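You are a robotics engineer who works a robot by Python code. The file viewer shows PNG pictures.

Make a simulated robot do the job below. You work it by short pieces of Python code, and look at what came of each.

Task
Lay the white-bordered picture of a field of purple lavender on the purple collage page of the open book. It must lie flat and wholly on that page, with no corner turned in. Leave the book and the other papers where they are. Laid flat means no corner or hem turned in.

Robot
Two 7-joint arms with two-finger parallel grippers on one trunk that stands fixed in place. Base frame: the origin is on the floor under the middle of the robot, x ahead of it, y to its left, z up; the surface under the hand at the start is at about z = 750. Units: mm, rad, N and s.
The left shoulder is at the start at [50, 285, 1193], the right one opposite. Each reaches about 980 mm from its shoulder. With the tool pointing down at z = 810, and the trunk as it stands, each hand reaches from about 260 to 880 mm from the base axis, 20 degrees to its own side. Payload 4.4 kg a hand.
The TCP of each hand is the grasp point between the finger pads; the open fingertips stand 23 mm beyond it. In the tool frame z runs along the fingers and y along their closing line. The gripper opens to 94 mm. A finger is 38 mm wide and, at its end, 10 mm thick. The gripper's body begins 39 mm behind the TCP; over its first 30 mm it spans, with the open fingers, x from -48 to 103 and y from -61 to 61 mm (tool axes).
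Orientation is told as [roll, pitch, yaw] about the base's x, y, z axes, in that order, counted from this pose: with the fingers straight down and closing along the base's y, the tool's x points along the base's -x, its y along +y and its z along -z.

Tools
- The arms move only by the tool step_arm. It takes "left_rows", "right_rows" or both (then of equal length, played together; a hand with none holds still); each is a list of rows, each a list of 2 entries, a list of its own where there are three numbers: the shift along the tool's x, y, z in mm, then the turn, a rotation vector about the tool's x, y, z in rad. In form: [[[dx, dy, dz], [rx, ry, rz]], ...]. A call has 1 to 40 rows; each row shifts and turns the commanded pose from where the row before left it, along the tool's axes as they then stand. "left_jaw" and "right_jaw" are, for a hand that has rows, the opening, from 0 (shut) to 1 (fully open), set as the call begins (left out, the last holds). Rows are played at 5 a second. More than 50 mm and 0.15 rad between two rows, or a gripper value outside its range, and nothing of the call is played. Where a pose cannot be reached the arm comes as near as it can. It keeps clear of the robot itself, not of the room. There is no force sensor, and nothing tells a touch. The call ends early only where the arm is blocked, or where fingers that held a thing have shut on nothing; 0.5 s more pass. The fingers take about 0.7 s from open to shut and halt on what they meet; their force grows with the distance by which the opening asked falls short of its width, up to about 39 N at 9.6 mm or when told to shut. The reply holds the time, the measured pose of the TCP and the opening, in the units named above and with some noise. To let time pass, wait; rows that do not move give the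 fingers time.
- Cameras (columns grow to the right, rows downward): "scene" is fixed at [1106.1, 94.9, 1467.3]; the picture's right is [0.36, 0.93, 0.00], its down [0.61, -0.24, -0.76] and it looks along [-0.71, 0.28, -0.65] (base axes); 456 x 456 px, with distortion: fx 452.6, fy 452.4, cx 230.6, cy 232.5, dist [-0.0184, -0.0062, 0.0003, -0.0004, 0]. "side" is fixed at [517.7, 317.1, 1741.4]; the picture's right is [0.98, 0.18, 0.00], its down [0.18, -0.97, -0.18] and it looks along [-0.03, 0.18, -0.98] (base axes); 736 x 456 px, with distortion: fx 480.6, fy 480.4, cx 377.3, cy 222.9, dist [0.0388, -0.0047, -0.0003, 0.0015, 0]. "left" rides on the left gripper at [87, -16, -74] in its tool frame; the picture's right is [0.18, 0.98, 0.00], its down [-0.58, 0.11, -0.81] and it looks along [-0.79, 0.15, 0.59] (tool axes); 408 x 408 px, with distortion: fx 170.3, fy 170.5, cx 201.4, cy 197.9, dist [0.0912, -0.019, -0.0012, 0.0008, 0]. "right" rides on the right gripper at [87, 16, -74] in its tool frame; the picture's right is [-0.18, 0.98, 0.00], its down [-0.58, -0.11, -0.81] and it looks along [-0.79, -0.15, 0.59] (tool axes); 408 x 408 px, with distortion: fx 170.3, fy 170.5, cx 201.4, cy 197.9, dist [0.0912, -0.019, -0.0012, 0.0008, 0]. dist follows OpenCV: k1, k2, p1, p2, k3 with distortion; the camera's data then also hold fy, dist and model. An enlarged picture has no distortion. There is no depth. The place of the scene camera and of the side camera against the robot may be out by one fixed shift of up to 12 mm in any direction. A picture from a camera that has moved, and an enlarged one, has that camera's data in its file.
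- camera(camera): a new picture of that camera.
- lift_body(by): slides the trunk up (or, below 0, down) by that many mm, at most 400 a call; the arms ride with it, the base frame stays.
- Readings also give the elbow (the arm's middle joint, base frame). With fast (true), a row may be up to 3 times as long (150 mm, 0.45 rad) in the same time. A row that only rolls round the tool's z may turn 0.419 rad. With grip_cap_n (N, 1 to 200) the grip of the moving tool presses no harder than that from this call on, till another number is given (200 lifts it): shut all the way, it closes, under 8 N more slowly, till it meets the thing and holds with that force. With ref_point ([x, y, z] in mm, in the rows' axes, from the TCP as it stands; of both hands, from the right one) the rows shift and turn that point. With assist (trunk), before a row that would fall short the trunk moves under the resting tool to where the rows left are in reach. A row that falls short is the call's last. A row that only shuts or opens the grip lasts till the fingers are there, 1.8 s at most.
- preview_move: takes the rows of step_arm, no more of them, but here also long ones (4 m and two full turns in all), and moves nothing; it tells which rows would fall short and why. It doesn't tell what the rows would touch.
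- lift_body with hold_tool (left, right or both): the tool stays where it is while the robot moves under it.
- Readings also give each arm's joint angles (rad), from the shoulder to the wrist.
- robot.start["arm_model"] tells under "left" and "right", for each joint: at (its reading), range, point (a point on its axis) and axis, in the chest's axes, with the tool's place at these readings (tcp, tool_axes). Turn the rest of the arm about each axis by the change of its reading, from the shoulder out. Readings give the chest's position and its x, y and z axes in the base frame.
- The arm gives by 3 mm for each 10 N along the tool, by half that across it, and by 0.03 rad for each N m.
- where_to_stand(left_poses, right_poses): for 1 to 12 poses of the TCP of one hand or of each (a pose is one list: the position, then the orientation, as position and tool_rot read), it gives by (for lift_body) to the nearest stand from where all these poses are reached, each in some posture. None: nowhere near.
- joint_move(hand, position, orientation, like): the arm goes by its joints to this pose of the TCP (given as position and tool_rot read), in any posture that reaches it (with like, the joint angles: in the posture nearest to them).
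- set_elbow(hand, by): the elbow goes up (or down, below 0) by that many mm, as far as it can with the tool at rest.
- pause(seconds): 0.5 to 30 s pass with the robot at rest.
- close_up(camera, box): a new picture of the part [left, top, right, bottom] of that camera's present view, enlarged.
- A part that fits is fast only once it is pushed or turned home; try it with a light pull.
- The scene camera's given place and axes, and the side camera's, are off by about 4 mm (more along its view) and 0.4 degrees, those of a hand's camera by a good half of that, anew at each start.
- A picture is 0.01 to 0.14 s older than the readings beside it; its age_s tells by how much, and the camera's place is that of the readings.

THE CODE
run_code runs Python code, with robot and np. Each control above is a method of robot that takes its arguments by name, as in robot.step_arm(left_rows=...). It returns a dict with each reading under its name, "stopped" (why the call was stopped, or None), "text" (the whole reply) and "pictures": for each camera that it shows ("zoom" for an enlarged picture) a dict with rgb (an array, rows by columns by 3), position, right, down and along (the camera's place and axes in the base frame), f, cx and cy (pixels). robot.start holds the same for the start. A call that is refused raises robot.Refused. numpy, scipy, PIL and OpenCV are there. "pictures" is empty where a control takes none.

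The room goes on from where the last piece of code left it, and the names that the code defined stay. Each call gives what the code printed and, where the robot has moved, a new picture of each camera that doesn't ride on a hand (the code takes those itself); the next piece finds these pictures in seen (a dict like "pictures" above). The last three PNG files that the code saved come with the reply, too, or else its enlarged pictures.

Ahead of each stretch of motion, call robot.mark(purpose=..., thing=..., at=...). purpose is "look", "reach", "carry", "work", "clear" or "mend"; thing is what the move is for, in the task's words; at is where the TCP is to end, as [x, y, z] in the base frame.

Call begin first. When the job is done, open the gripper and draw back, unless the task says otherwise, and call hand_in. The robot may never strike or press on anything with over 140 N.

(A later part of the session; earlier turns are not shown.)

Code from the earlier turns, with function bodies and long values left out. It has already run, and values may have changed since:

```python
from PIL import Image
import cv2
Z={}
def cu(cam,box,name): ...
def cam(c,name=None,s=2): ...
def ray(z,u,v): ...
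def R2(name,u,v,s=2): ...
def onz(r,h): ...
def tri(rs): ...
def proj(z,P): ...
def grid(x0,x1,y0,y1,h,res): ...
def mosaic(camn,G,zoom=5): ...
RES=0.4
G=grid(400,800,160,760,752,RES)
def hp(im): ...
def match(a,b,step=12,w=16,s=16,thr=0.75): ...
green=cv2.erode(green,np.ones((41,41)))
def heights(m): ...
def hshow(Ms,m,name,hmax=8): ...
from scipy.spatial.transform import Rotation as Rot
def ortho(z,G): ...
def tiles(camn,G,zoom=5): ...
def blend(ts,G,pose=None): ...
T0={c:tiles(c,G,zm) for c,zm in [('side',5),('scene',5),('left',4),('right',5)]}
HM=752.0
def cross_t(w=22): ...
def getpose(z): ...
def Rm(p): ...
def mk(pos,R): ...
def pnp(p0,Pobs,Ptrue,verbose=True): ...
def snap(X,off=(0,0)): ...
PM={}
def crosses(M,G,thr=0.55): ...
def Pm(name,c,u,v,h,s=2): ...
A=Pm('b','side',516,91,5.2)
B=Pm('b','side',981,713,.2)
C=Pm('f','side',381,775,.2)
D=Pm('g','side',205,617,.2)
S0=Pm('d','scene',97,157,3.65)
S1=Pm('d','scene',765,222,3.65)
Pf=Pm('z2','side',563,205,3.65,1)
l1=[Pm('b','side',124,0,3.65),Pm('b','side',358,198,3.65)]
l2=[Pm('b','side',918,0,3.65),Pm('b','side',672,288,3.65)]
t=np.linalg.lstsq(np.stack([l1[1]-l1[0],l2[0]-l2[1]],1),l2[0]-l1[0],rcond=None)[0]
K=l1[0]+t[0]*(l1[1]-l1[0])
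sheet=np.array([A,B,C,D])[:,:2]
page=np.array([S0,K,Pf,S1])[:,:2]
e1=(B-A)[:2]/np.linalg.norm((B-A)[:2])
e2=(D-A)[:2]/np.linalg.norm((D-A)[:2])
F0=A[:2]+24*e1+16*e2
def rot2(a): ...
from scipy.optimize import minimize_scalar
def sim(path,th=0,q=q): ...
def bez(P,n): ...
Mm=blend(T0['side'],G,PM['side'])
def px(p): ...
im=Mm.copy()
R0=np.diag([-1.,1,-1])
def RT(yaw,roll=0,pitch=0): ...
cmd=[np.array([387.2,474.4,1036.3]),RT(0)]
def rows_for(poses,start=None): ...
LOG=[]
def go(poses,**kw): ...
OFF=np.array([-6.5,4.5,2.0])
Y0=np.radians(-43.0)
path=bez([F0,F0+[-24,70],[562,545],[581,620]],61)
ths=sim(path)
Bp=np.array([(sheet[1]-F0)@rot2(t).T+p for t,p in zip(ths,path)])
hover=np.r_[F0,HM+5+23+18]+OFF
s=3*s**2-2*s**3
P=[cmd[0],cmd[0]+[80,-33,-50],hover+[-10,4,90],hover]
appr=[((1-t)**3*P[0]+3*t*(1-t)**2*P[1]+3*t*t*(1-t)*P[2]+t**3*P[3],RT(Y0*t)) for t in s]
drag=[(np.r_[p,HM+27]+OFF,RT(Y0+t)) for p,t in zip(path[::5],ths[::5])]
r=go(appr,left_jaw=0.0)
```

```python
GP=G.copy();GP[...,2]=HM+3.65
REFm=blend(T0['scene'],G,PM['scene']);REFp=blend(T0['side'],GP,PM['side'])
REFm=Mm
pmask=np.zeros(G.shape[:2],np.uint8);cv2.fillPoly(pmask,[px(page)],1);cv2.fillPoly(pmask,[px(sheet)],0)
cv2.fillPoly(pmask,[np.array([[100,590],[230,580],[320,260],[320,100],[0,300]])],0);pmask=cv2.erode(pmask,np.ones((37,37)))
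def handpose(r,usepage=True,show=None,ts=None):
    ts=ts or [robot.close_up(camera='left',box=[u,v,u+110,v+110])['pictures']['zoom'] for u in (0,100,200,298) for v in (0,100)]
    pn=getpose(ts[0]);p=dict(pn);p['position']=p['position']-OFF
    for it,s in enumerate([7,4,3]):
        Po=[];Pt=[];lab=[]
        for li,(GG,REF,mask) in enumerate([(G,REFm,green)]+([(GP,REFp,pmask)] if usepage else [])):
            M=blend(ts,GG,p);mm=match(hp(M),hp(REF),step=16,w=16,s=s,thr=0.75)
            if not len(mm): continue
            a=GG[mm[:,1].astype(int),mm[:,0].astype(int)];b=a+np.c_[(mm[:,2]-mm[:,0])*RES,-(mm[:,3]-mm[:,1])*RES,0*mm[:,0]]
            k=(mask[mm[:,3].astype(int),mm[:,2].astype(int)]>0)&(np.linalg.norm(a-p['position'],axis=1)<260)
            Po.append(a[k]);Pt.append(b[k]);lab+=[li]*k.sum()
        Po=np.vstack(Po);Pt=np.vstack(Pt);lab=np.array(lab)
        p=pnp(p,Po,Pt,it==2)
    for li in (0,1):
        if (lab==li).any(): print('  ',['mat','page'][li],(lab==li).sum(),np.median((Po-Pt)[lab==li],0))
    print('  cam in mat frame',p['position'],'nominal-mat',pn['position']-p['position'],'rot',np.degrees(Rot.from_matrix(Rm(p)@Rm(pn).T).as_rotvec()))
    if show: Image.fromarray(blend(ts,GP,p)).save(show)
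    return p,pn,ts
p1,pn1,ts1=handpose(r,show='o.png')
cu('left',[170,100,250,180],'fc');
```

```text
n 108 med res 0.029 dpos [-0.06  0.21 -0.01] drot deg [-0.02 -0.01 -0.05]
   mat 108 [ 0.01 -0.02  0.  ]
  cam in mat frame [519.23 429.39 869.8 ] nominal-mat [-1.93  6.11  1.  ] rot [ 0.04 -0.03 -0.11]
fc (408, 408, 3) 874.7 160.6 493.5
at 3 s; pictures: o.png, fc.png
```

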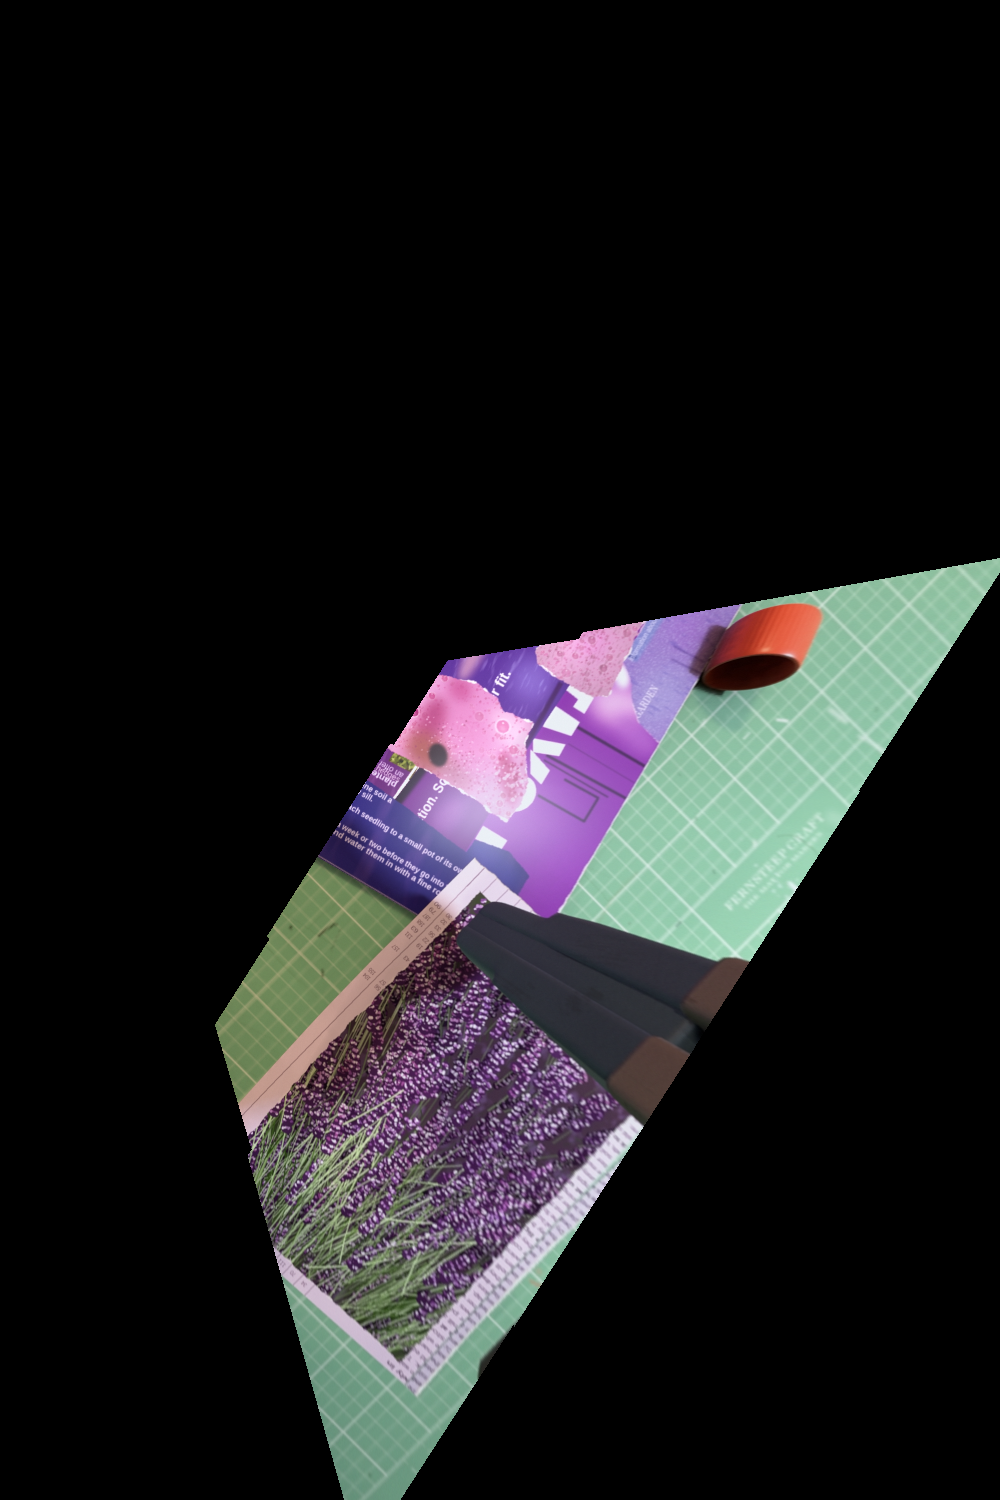

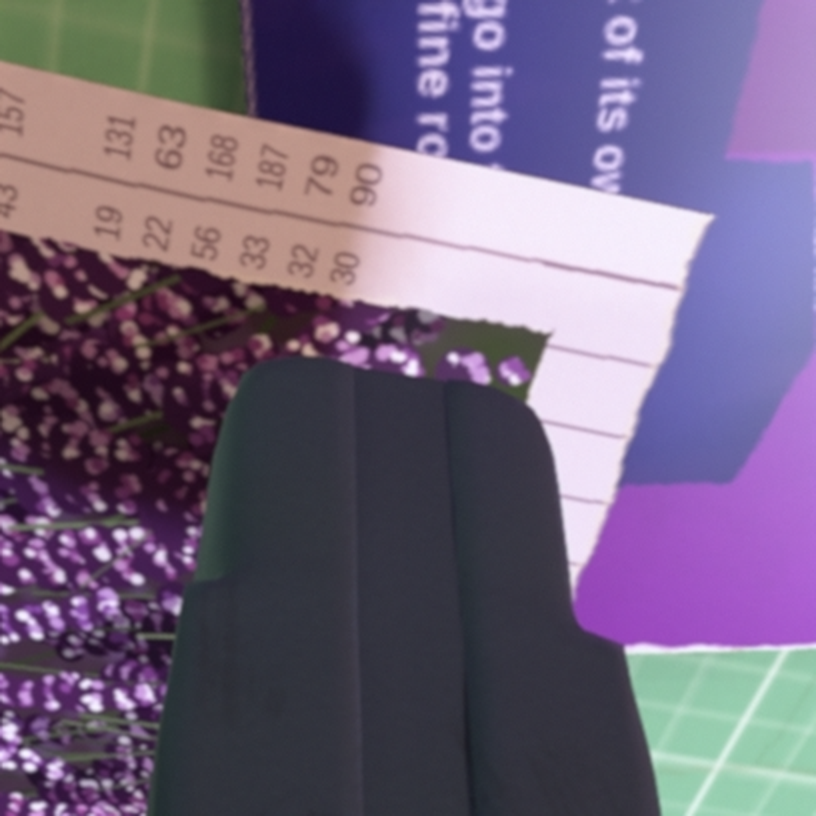

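```python
def handpose(ts=None,show=None,off=None):
    ts=ts or [robot.close_up(camera='left',box=[u,v,u+110,v+110])['pictures']['zoom'] for u in (0,100,200,298) for v in (0,100)]
    pn=getpose(ts[0]);p=dict(pn);p['position']=p['position']-(OFFC if off is None else off)
    for it,s in enumerate([24,6,4]):
        Po=[];Pt=[];lab=[]
        for li,(GG,REF,mask) in enumerate([(G,REFm,green),(GP,REFp,pmask)]):
            if it==0 and li==0: continue
            M=blend(ts,GG,p);mm=match(hp(M),hp(REF),step=12,w=16,s=s,thr=0.72)
            if not len(mm): continue
            a=GG[mm[:,1].astype(int),mm[:,0].astype(int)];b=a+np.c_[(mm[:,2]-mm[:,0])*RES,-(mm[:,3]-mm[:,1])*RES,0*mm[:,0]]
            k=(mask[mm[:,3].astype(int),mm[:,2].astype(int)]>0)&(np.linalg.norm(a-p['position'],axis=1)<260)
            Po.append(a[k]);Pt.append(b[k]);lab+=[li]*k.sum()
        Po=np.vstack(Po);Pt=np.vstack(Pt);lab=np.array(lab)
        if it==0: p['position']=p['position']+np.median(Pt-Po,0)
        else: p=pnp(p,Po,Pt,it==2)
    for li in (0,1):
        if (lab==li).any(): print('  ',['mat','page'][li],(lab==li).sum(),np.median((Po-Pt)[lab==li],0))
    print('  cam in mat frame',p['position'],'nominal-mat',pn['position']-p['position'],'rot',np.degrees(Rot.from_matrix(Rm(p)@Rm(pn).T).as_rotvec()))
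    if show: Image.fromarray(blend(ts,GP,p)).save(show)
    return p,pn,ts
OFFC=np.array([-6.4,10,1.])
p1,pn1,ts1=handpose(ts1)
# fingertip near corners (open fingers) in the nominal tool frame
Rs=RT(0,-0.001,-0.001);ps=np.array(robot.start['left_position'])
for nm,u,v in [('fo1',428,134),('fo2',417,190),('fo1',509,595),('fo2',172,558)]:
    o,d=R2(nm,u,v);o=Rs.T@(o-ps);d=Rs.T@d;print(nm,o,onz((o,d),23))
Rh=RT(-0.751,0.004,0);ph=np.array(r['left_position'])
o,d=R2('fc',398,375);print(Rh.T@(o-ph),onz((Rh.T@(o-ph),Rh.T@d),23))
for h in (770,772,774,776):
    a=onz(ray({**Z['fc'],**p1},398/2,375/2),h);b=onz(ray({**Z['s1'],**PM['scene']},415/2,602/2),h)
    print(h,a,b,np.linalg.norm(a-b),(a+b)/2)
print(F0)
```

```text
n 621 med res 0.016 dpos [-0.    0.01  0.  ] drot deg [-0. -0. -0.]
   mat 333 [-0.01  0.01  0.  ]
   page 288 [ 0.01 -0.01  0.  ]
  cam in mat frame [523.67 424.88 869.78] nominal-mat [-6.37 10.62  1.02] rot [ 0.04 -0.04 -0.09]
fo1 [ 87.03 -17.57 -73.87] [ 22.88 -49.96  23.  ]
fo2 [ 87.03 -17.57 -73.87] [22.63 48.9  23.  ]
fo1 [ 87.03 -17.57 -73.87] [-14.41 -49.63  23.  ]
fo2 [ 87.03 -17.57 -73.87] [-15.68  49.01  23.  ]
[ 87.95 -16.42 -73.27] [23.8   0.53 23.  ]
770 [584.66 392.58 770.  ] [604.08 371.37 770.  ] 28.75645904836665 [594.37 381.97 770.  ]
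772 [583.44 393.23 772.  ] [605.53 370.56 772.  ] 31.64754284977949 [594.49 381.9  772.  ]
774 [582.22 393.87 774.  ] [606.99 369.76 774.  ] 34.56470250948078 [594.6  381.82 774.  ]
776 [581.   394.52 776.  ] [608.44 368.96 776.  ] 37.50185342648034 [594.72 381.74 776.  ]
[600.32 384.53]
at 3 s; pictures: none, as the robot has not moved
```

```python
tip1=np.array([594.7,381.8,775.6])
TIPC=Rm(p1).T@(tip1-p1['position'])
def tip(p): return p['position']+Rm(p)@TIPC
c0=cmd[0].copy()
poses=[(c0+[5.6*a,2.7*a,-17.5*b],RT(Y0)) for a,b in [(.35,.2),(.75,.5),(.95,.78),(1,.93),(1,1)]]
r=go(poses)
p2,pn2,ts2=handpose();print('tip',tip(p2),'cmd-tip',cmd[0]-tip(p2))
cu('left',[170,100,250,180],'fc');cu('scene',[235,275,311,351],'s1');
```

```text
cmd [599.42 391.73 782.5 ] meas [599.4, 391.6, 783.2] [0.002, 0.001, -0.747] 0.0 stopped None t 4.8 chest [-0.3, -0.2, 1192.0]
  n 467 med res 0.015 dpos [-0.   -0.   -0.01] drot deg [ 0. -0.  0.]
   mat 198 [-0.  0.  0.]
   page 269 [ 0.01 -0.01  0.  ]
  cam in mat frame [530.15 429.16 853.77] nominal-mat [-5.65  9.64  2.13] rot [-0.05 -0.   -0.05]
tip [600.94 386.05 759.42] cmd-tip [-1.52  5.69 23.08]
fc (408, 408, 3) 874.7 160.6 493.5
s1 (456, 456, 3) 2704.9 -26.1 -254.1
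at 5 s; pictures: scene, side, fc.png, s1.png
```

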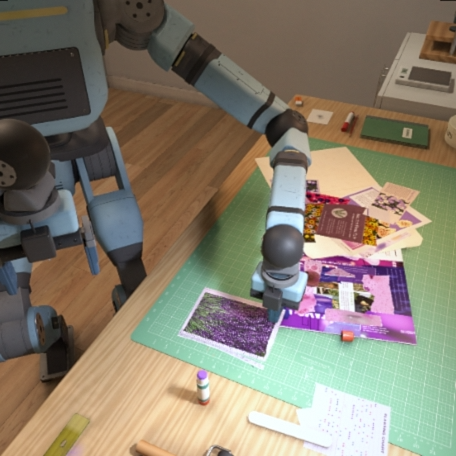

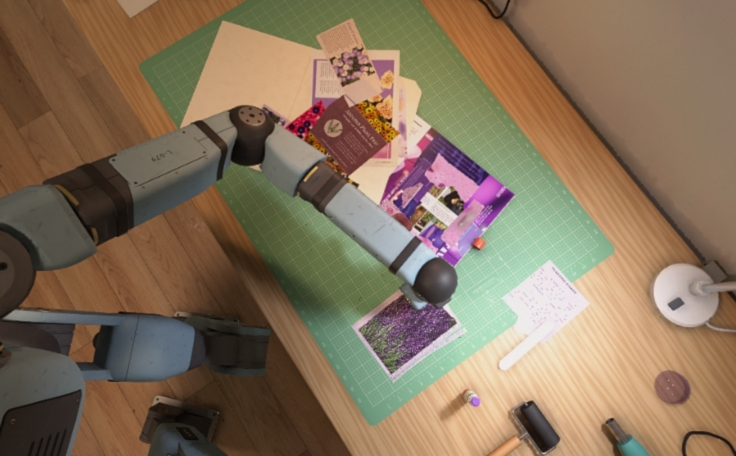

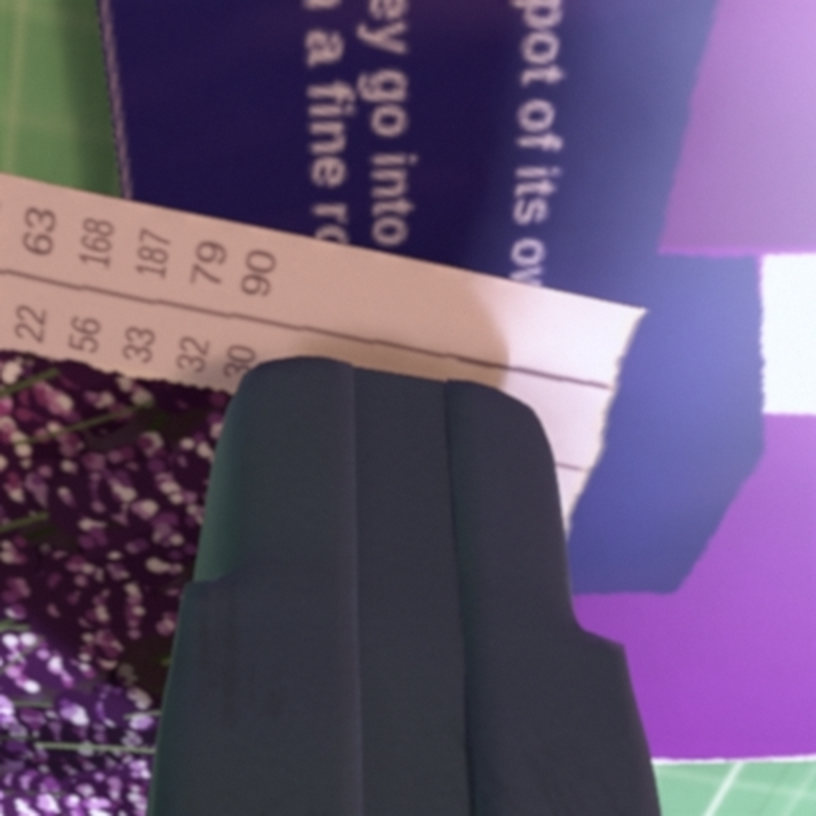

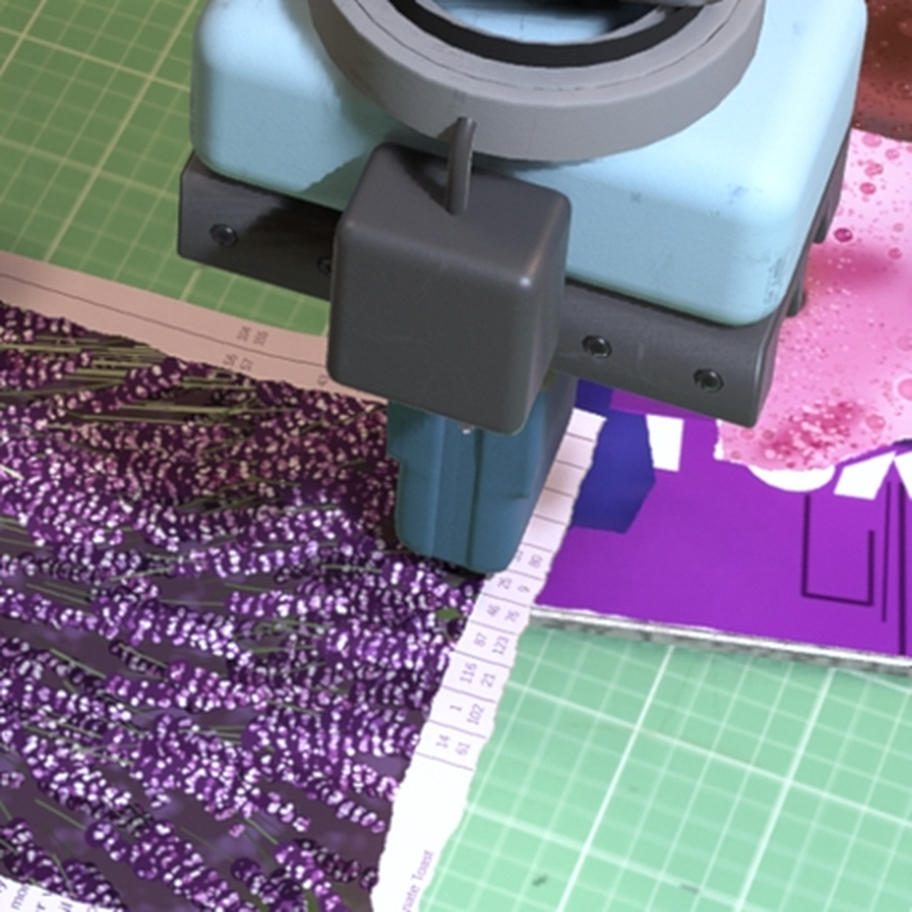

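```python
c0=cmd[0].copy()
robot.mark(purpose='reach',thing='white-bordered lavender picture',at=(c0-[0,0,4.5]).tolist())
r=go([(c0+[-0.3*b,-0.7*b,-4.5*b],RT(Y0)) for b in (.5,.85,1)])
p3,pn3,ts3=handpose();print('tip',tip(p3),'cmd-tip',cmd[0]-tip(p3))
cu('left',[170,100,250,180],'fc');cu('scene',[235,275,311,351],'s1');
```

```text
cmd [599.12 391.03 778.  ] meas [599.0, 391.3, 780.2] [0.002, 0.001, -0.747] 0.0 stopped None t 6.0 chest [-0.7, -0.5, 1192.0]
  n 426 med res 0.028 dpos [ 0.   -0.01 -0.01] drot deg [ 0. -0.  0.]
   mat 170 [-0.01  0.02  0.  ]
   page 256 [ 0.   -0.01  0.  ]
  cam in mat frame [529.53 427.53 850.84] nominal-mat [-5.53  9.67  1.66] rot [ 0.11 -0.12  0.  ]
tip [600.42 384.59 756.49] cmd-tip [-1.3   6.45 21.51]
fc (408, 408, 3) 874.7 160.6 493.5
s1 (456, 456, 3) 2704.9 -26.1 -254.1
at 12 s; pictures: scene, side, fc.png, s1.png
```

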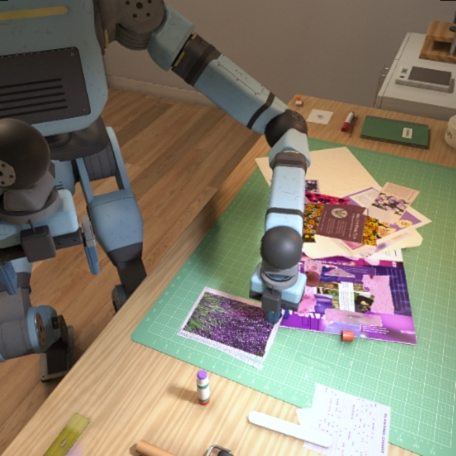

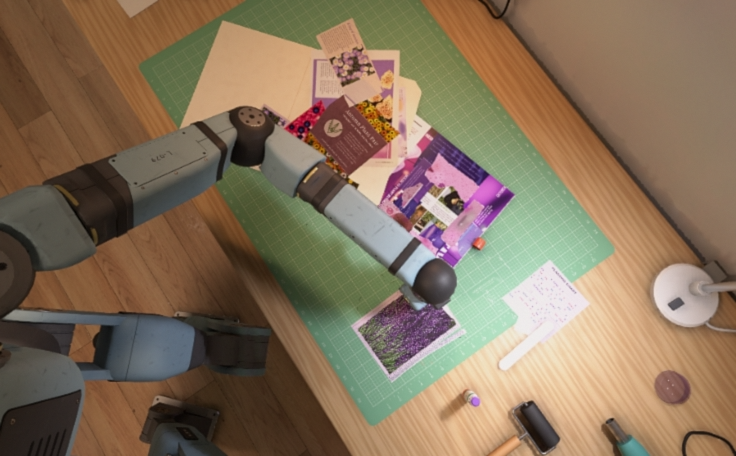

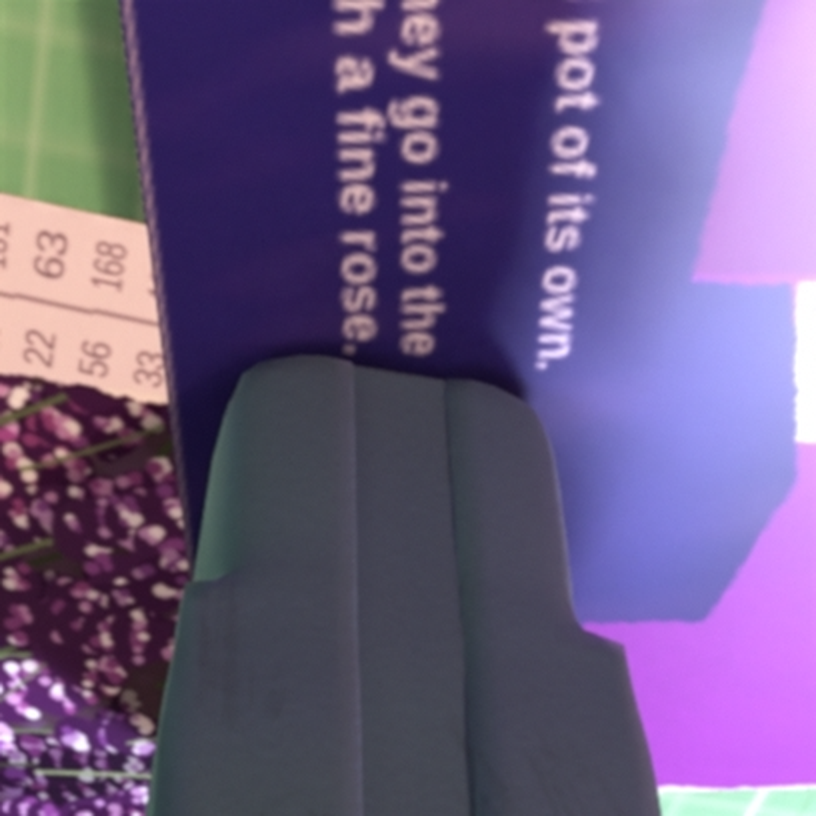

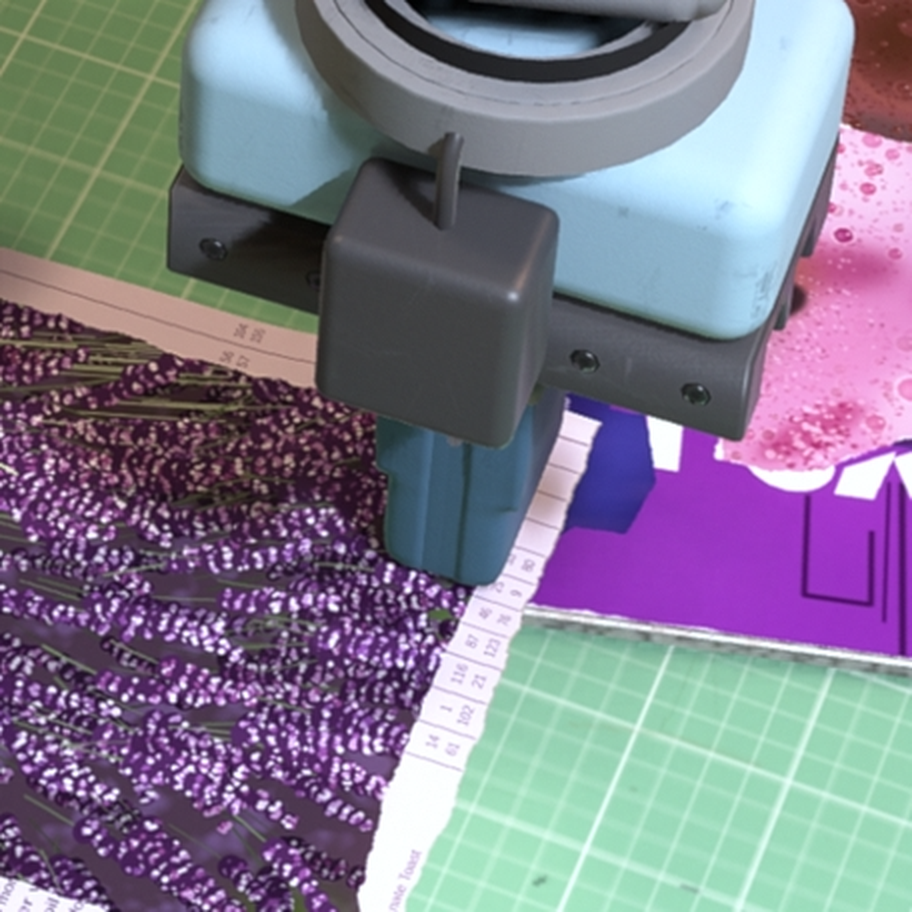

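```python
cu('left',[150,80,270,200],'fc2')
Image.fromarray(np.vstack([np.hstack([t['rgb'] for t in ts3[0::2]]),np.hstack([t['rgb'] for t in ts3[1::2]])])).save('t3.png')
```

```text
fc2 (408, 408, 3) 585.8 175.5 395.1
at 14 s; pictures: fc2.png, t3.png
```

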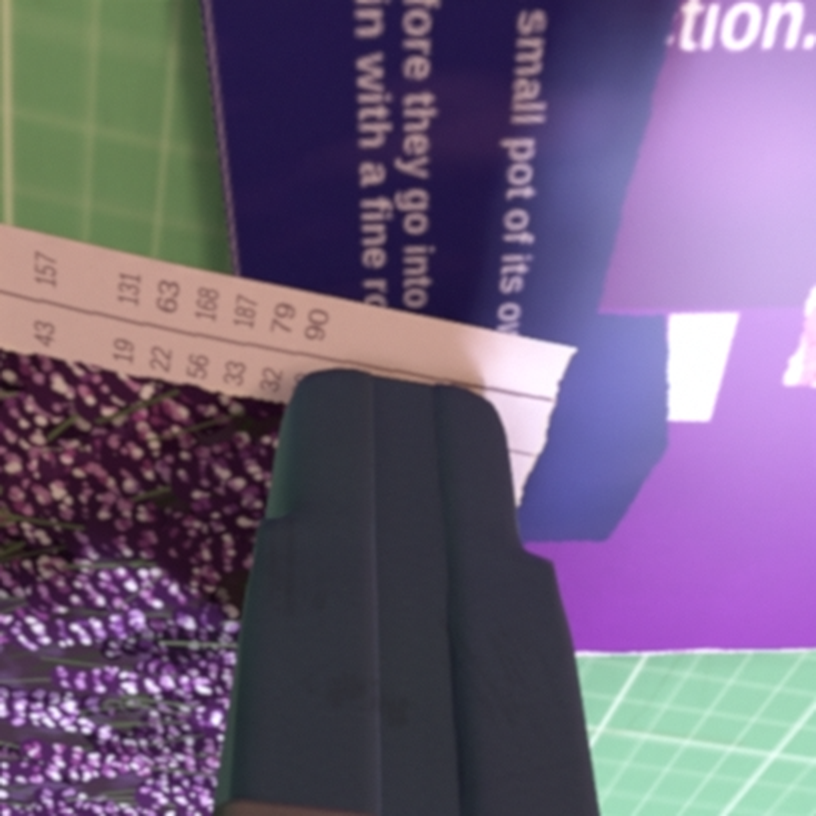

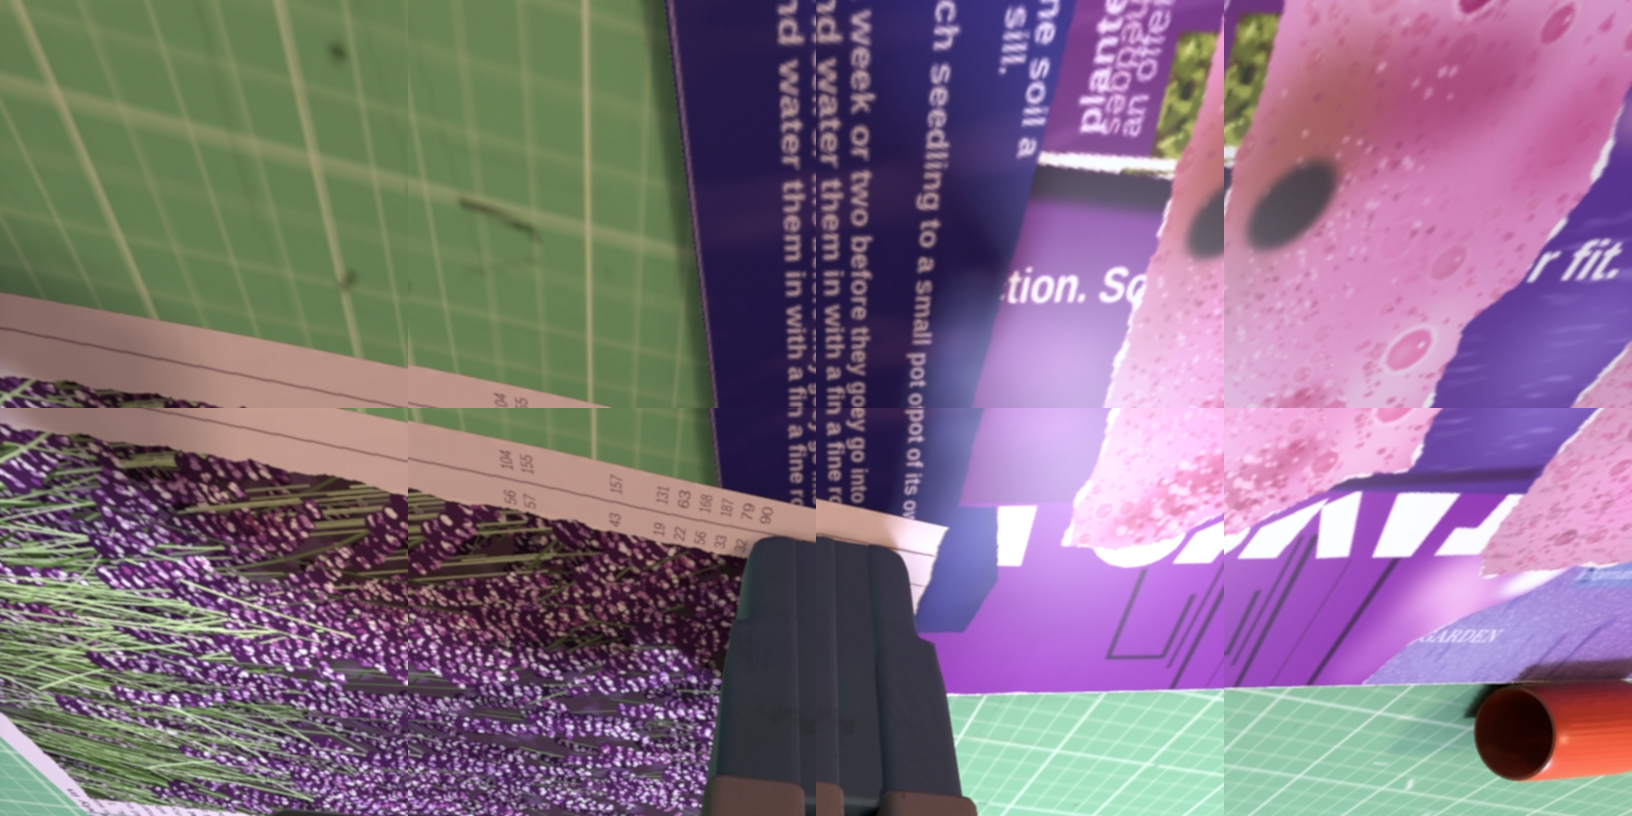

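```python
from scipy.interpolate import interp1d
pf=interp1d(np.arange(61),path,axis=0);tf=interp1d(np.arange(61),ths)
CO=cmd[0][:2]-F0;ZC=cmd[0][2]
def seg(i0,i1,n,z0=None,z1=None):
    s=np.linspace(0,1,n+1)[1:];s=0.5*(3*s**2-2*s**3)+0.5*s
    z0=cmd[0][2] if z0 is None else z0;z1=z0 if z1 is None else z1
    return [(np.r_[pf(i0+(i1-i0)*t)+CO,z0+(z1-z0)*t],RT(Y0+float(tf(i0+(i1-i0)*t)))) for t in s]
robot.mark(purpose='carry',thing='white-bordered lavender picture',at=np.r_[path[-1]+CO,ZC].tolist())
r=go(seg(0,6,6))
cu('left',[130,60,290,220],'fc2');cu('scene',[170,250,310,390],'s1');
```

```text
cmd [592.23 412.61 778.  ] meas [591.1, 411.0, 778.8] [-0.002, -0.004, -0.657] 0.0 stopped None t 16.4 chest [-0.8, -0.6, 1192.0]
fc2 (408, 408, 3) 443.1 182.9 345.8
s1 (456, 456, 3) 1468.9 197.2 -56.9
at 18 s; pictures: scene, side, fc2.png, s1.png
```

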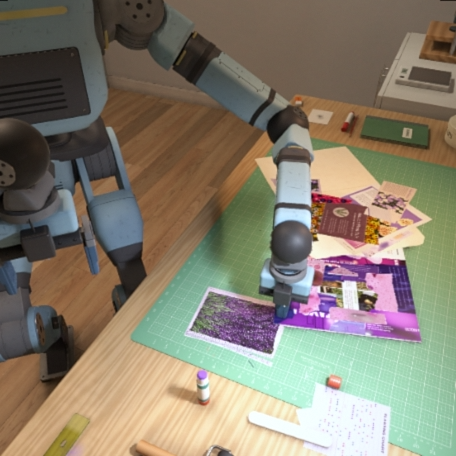

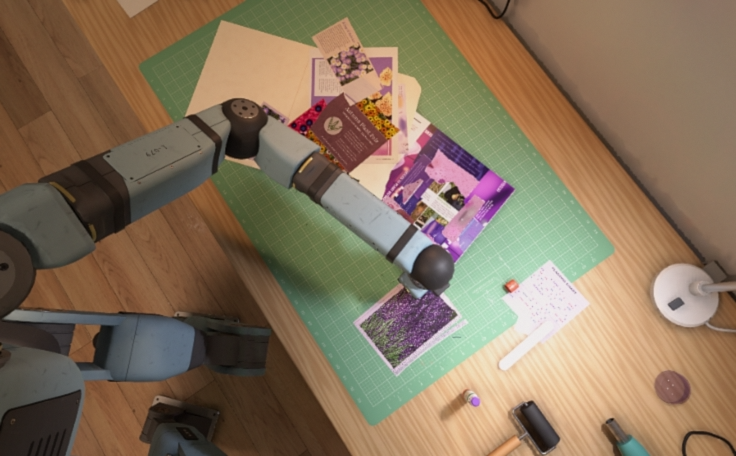

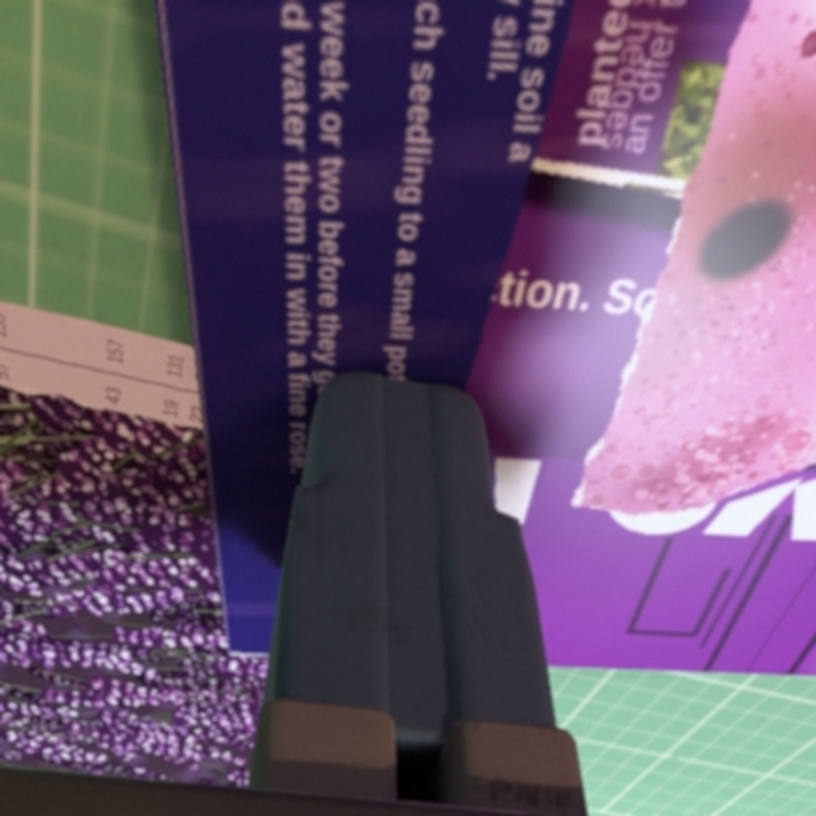

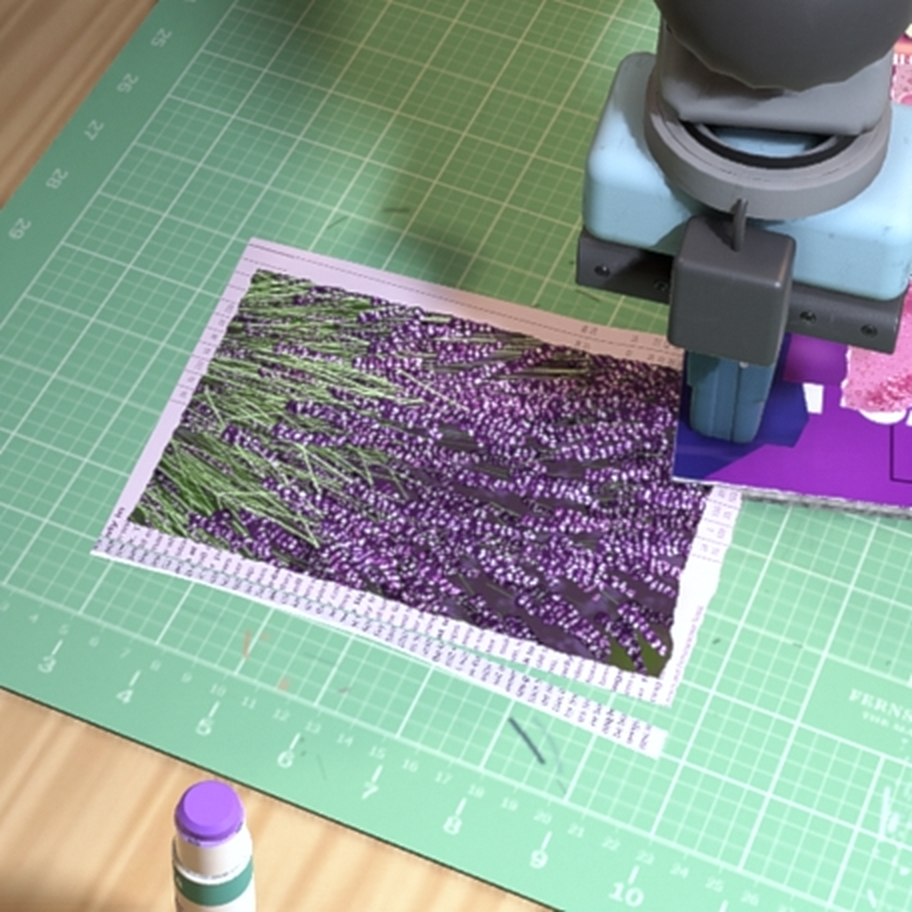

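```python
c0=cmd[0].copy();R_=cmd[1]
robot.mark(purpose='mend',thing='white-bordered lavender picture',at=(c0+[0,0,20]).tolist())
r=go([(c0+[0,0,b],R_) for b in (2,7,15,20)])
cu('left',[130,60,290,220],'fc2');cu('scene',[170,250,310,390],'s1');cu('side',[440,215,562,310],'s2');
```

```text
cmd [592.23 412.61 798.  ] meas [591.7, 412.3, 798.0] [0.0, -0.004, -0.657] 0.0 stopped None t 19.1 chest [-0.3, -0.2, 1192.0]
fc2 (408, 408, 3) 443.1 182.9 345.8
s1 (456, 456, 3) 1468.9 197.2 -56.9
s2 (454, 736, 3) 2301.4 -220.7 37.9
at 19 s; pictures: scene, side, fc2.png, s1.png, s2.png
```

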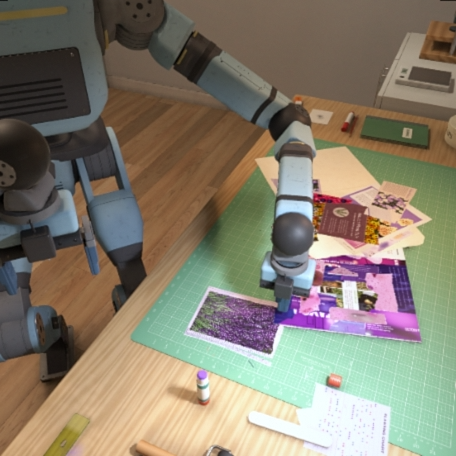

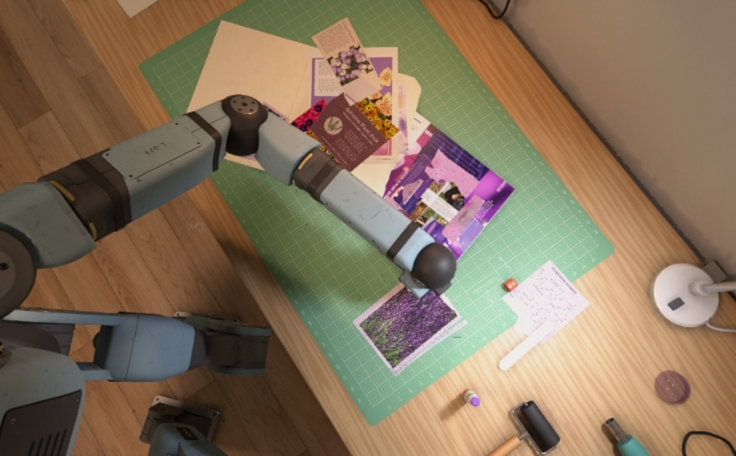

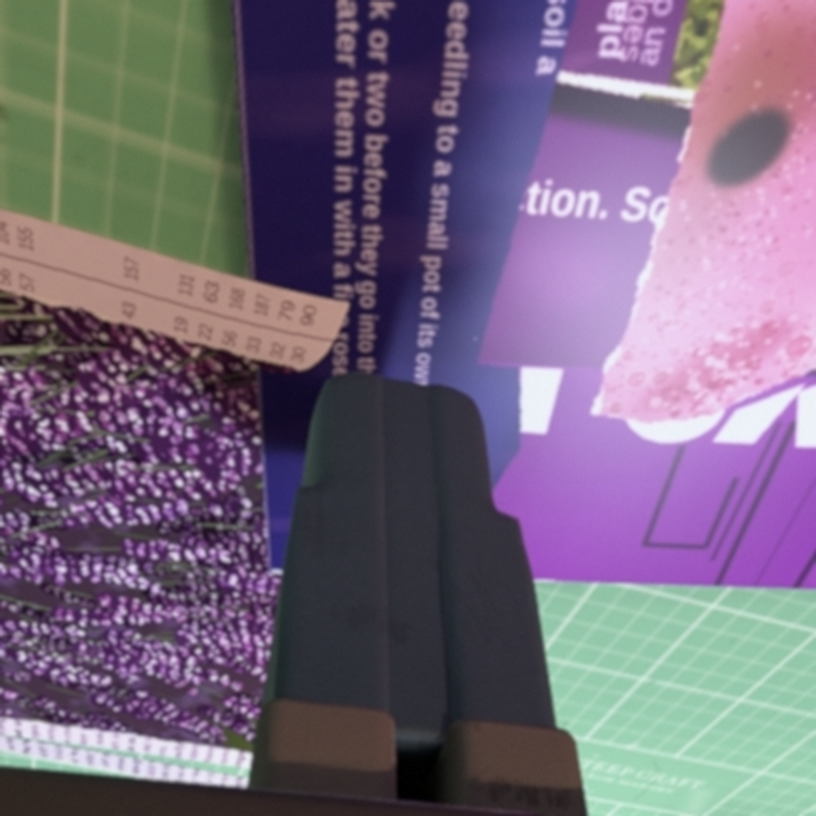

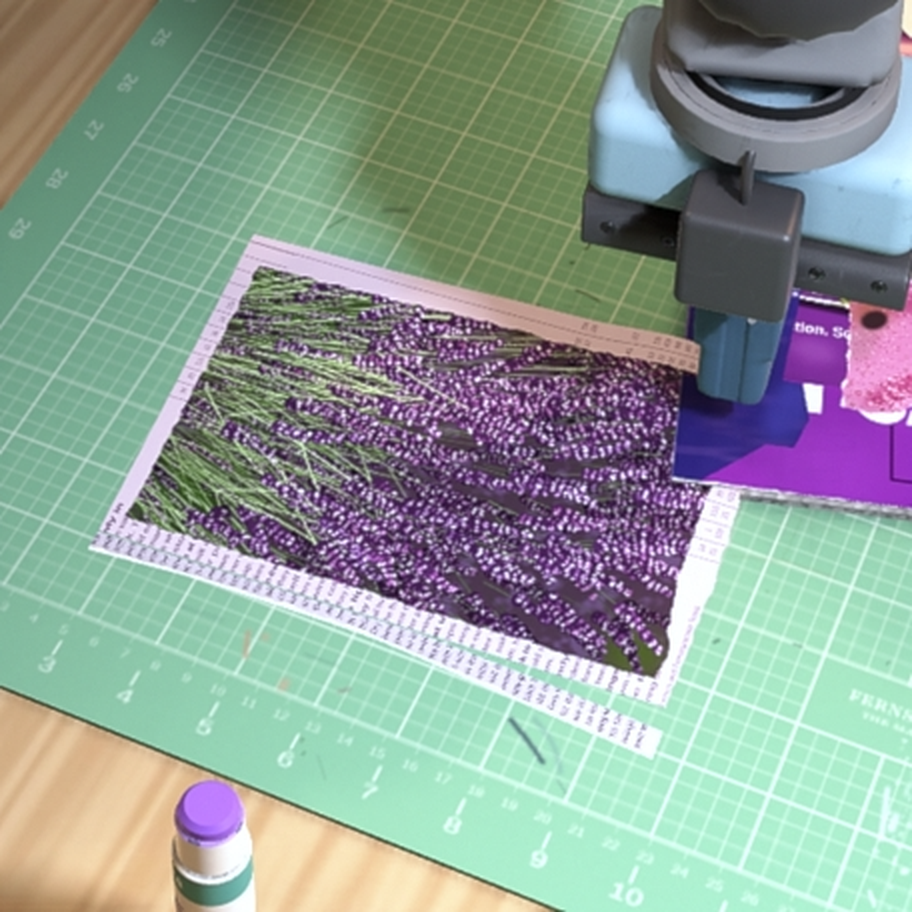

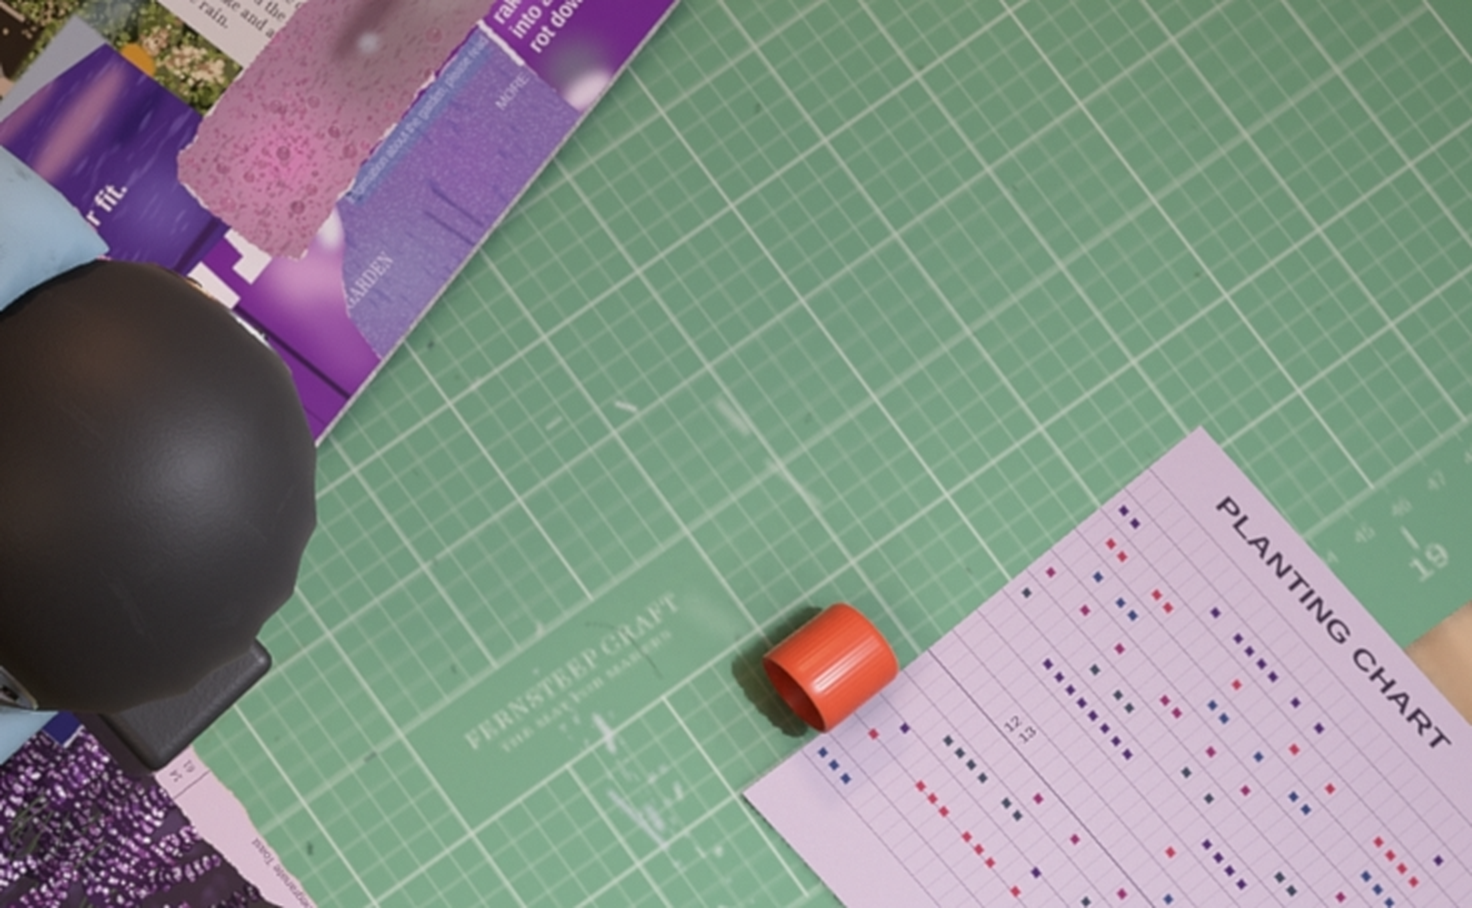

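```python
T1={c:tiles(c,G,zm) for c,zm in [('side',5),('scene',5)]}
M1={c:blend(T1[c],G,PM[c]) for c in T1}
Image.fromarray(np.hstack([M1['side'],M1['scene']])).save('m.png')
sift=cv2.SIFT_create(6000)
def rigid(ref,mask,cur):
    k0,d0=sift.detectAndCompute(cv2.cvtColor(ref,cv2.COLOR_RGB2GRAY),mask);k1,d1=sift.detectAndCompute(cv2.cvtColor(cur,cv2.COLOR_RGB2GRAY),None)
    mm=[a for a,b in cv2.BFMatcher().knnMatch(d0,d1,k=2) if a.distance<0.75*b.distance]
    w=lambda p:np.c_[400+p[:,0]*RES,760-p[:,1]*RES]
    a=w(np.array([k0[x.queryIdx].pt for x in mm]));b=w(np.array([k1[x.trainIdx].pt for x in mm]))
    T,inl=cv2.estimateAffinePartial2D(a,b,ransacReprojThreshold=0.6)
    print('inl',inl.sum(),'scale %.4f'%np.hypot(T[0,0],T[1,0]),'rot %.2f'%np.degrees(np.arctan2(T[1,0],T[0,0])))
    return T
REFp0=REFp.copy();pmask0=pmask.copy();page0=page.copy();sheet0=sheet.copy()
Tb=rigid(REFp0,pmask0,blend(T1['scene'],GP,PM['scene']))
ap=lambda T,p:p@T[:,:2].T+T[:,2]
print(ap(Tb,page0),ap(Tb,page0)-page0)
smask0=np.zeros_like(pmask);cv2.fillPoly(smask0,[px(sheet0)],1)
Ts=rigid(Mm,smask0,M1['side']);print(ap(Ts,sheet0))
cu('scene',[245,285,321,361],'s1');cu('left',[140,100,210,180],'fc2');
```

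```text
inl 593 scale 0.9992 rot 1.04
[[422.52 484.61]
 [616.4  374.92]
 [756.13 621.33]
 [556.24 736.43]] [[ 0.99  6.16]
 [ 2.86  9.76]
 [-1.71 12.14]
 [-3.68  8.43]]
inl 2240 scale 1.0000 rot 1.52
[[589.84 425.17]
 [686.56 339.53]
 [570.27 206.5 ]
 [471.77 289.75]]
s1 (456, 456, 3) 2704.9 -86.0 -314.0
fc2 (408, 408, 3) 897.0 341.1 500.7
at 19 s; pictures: m.png, s1.png, fc2.png
```

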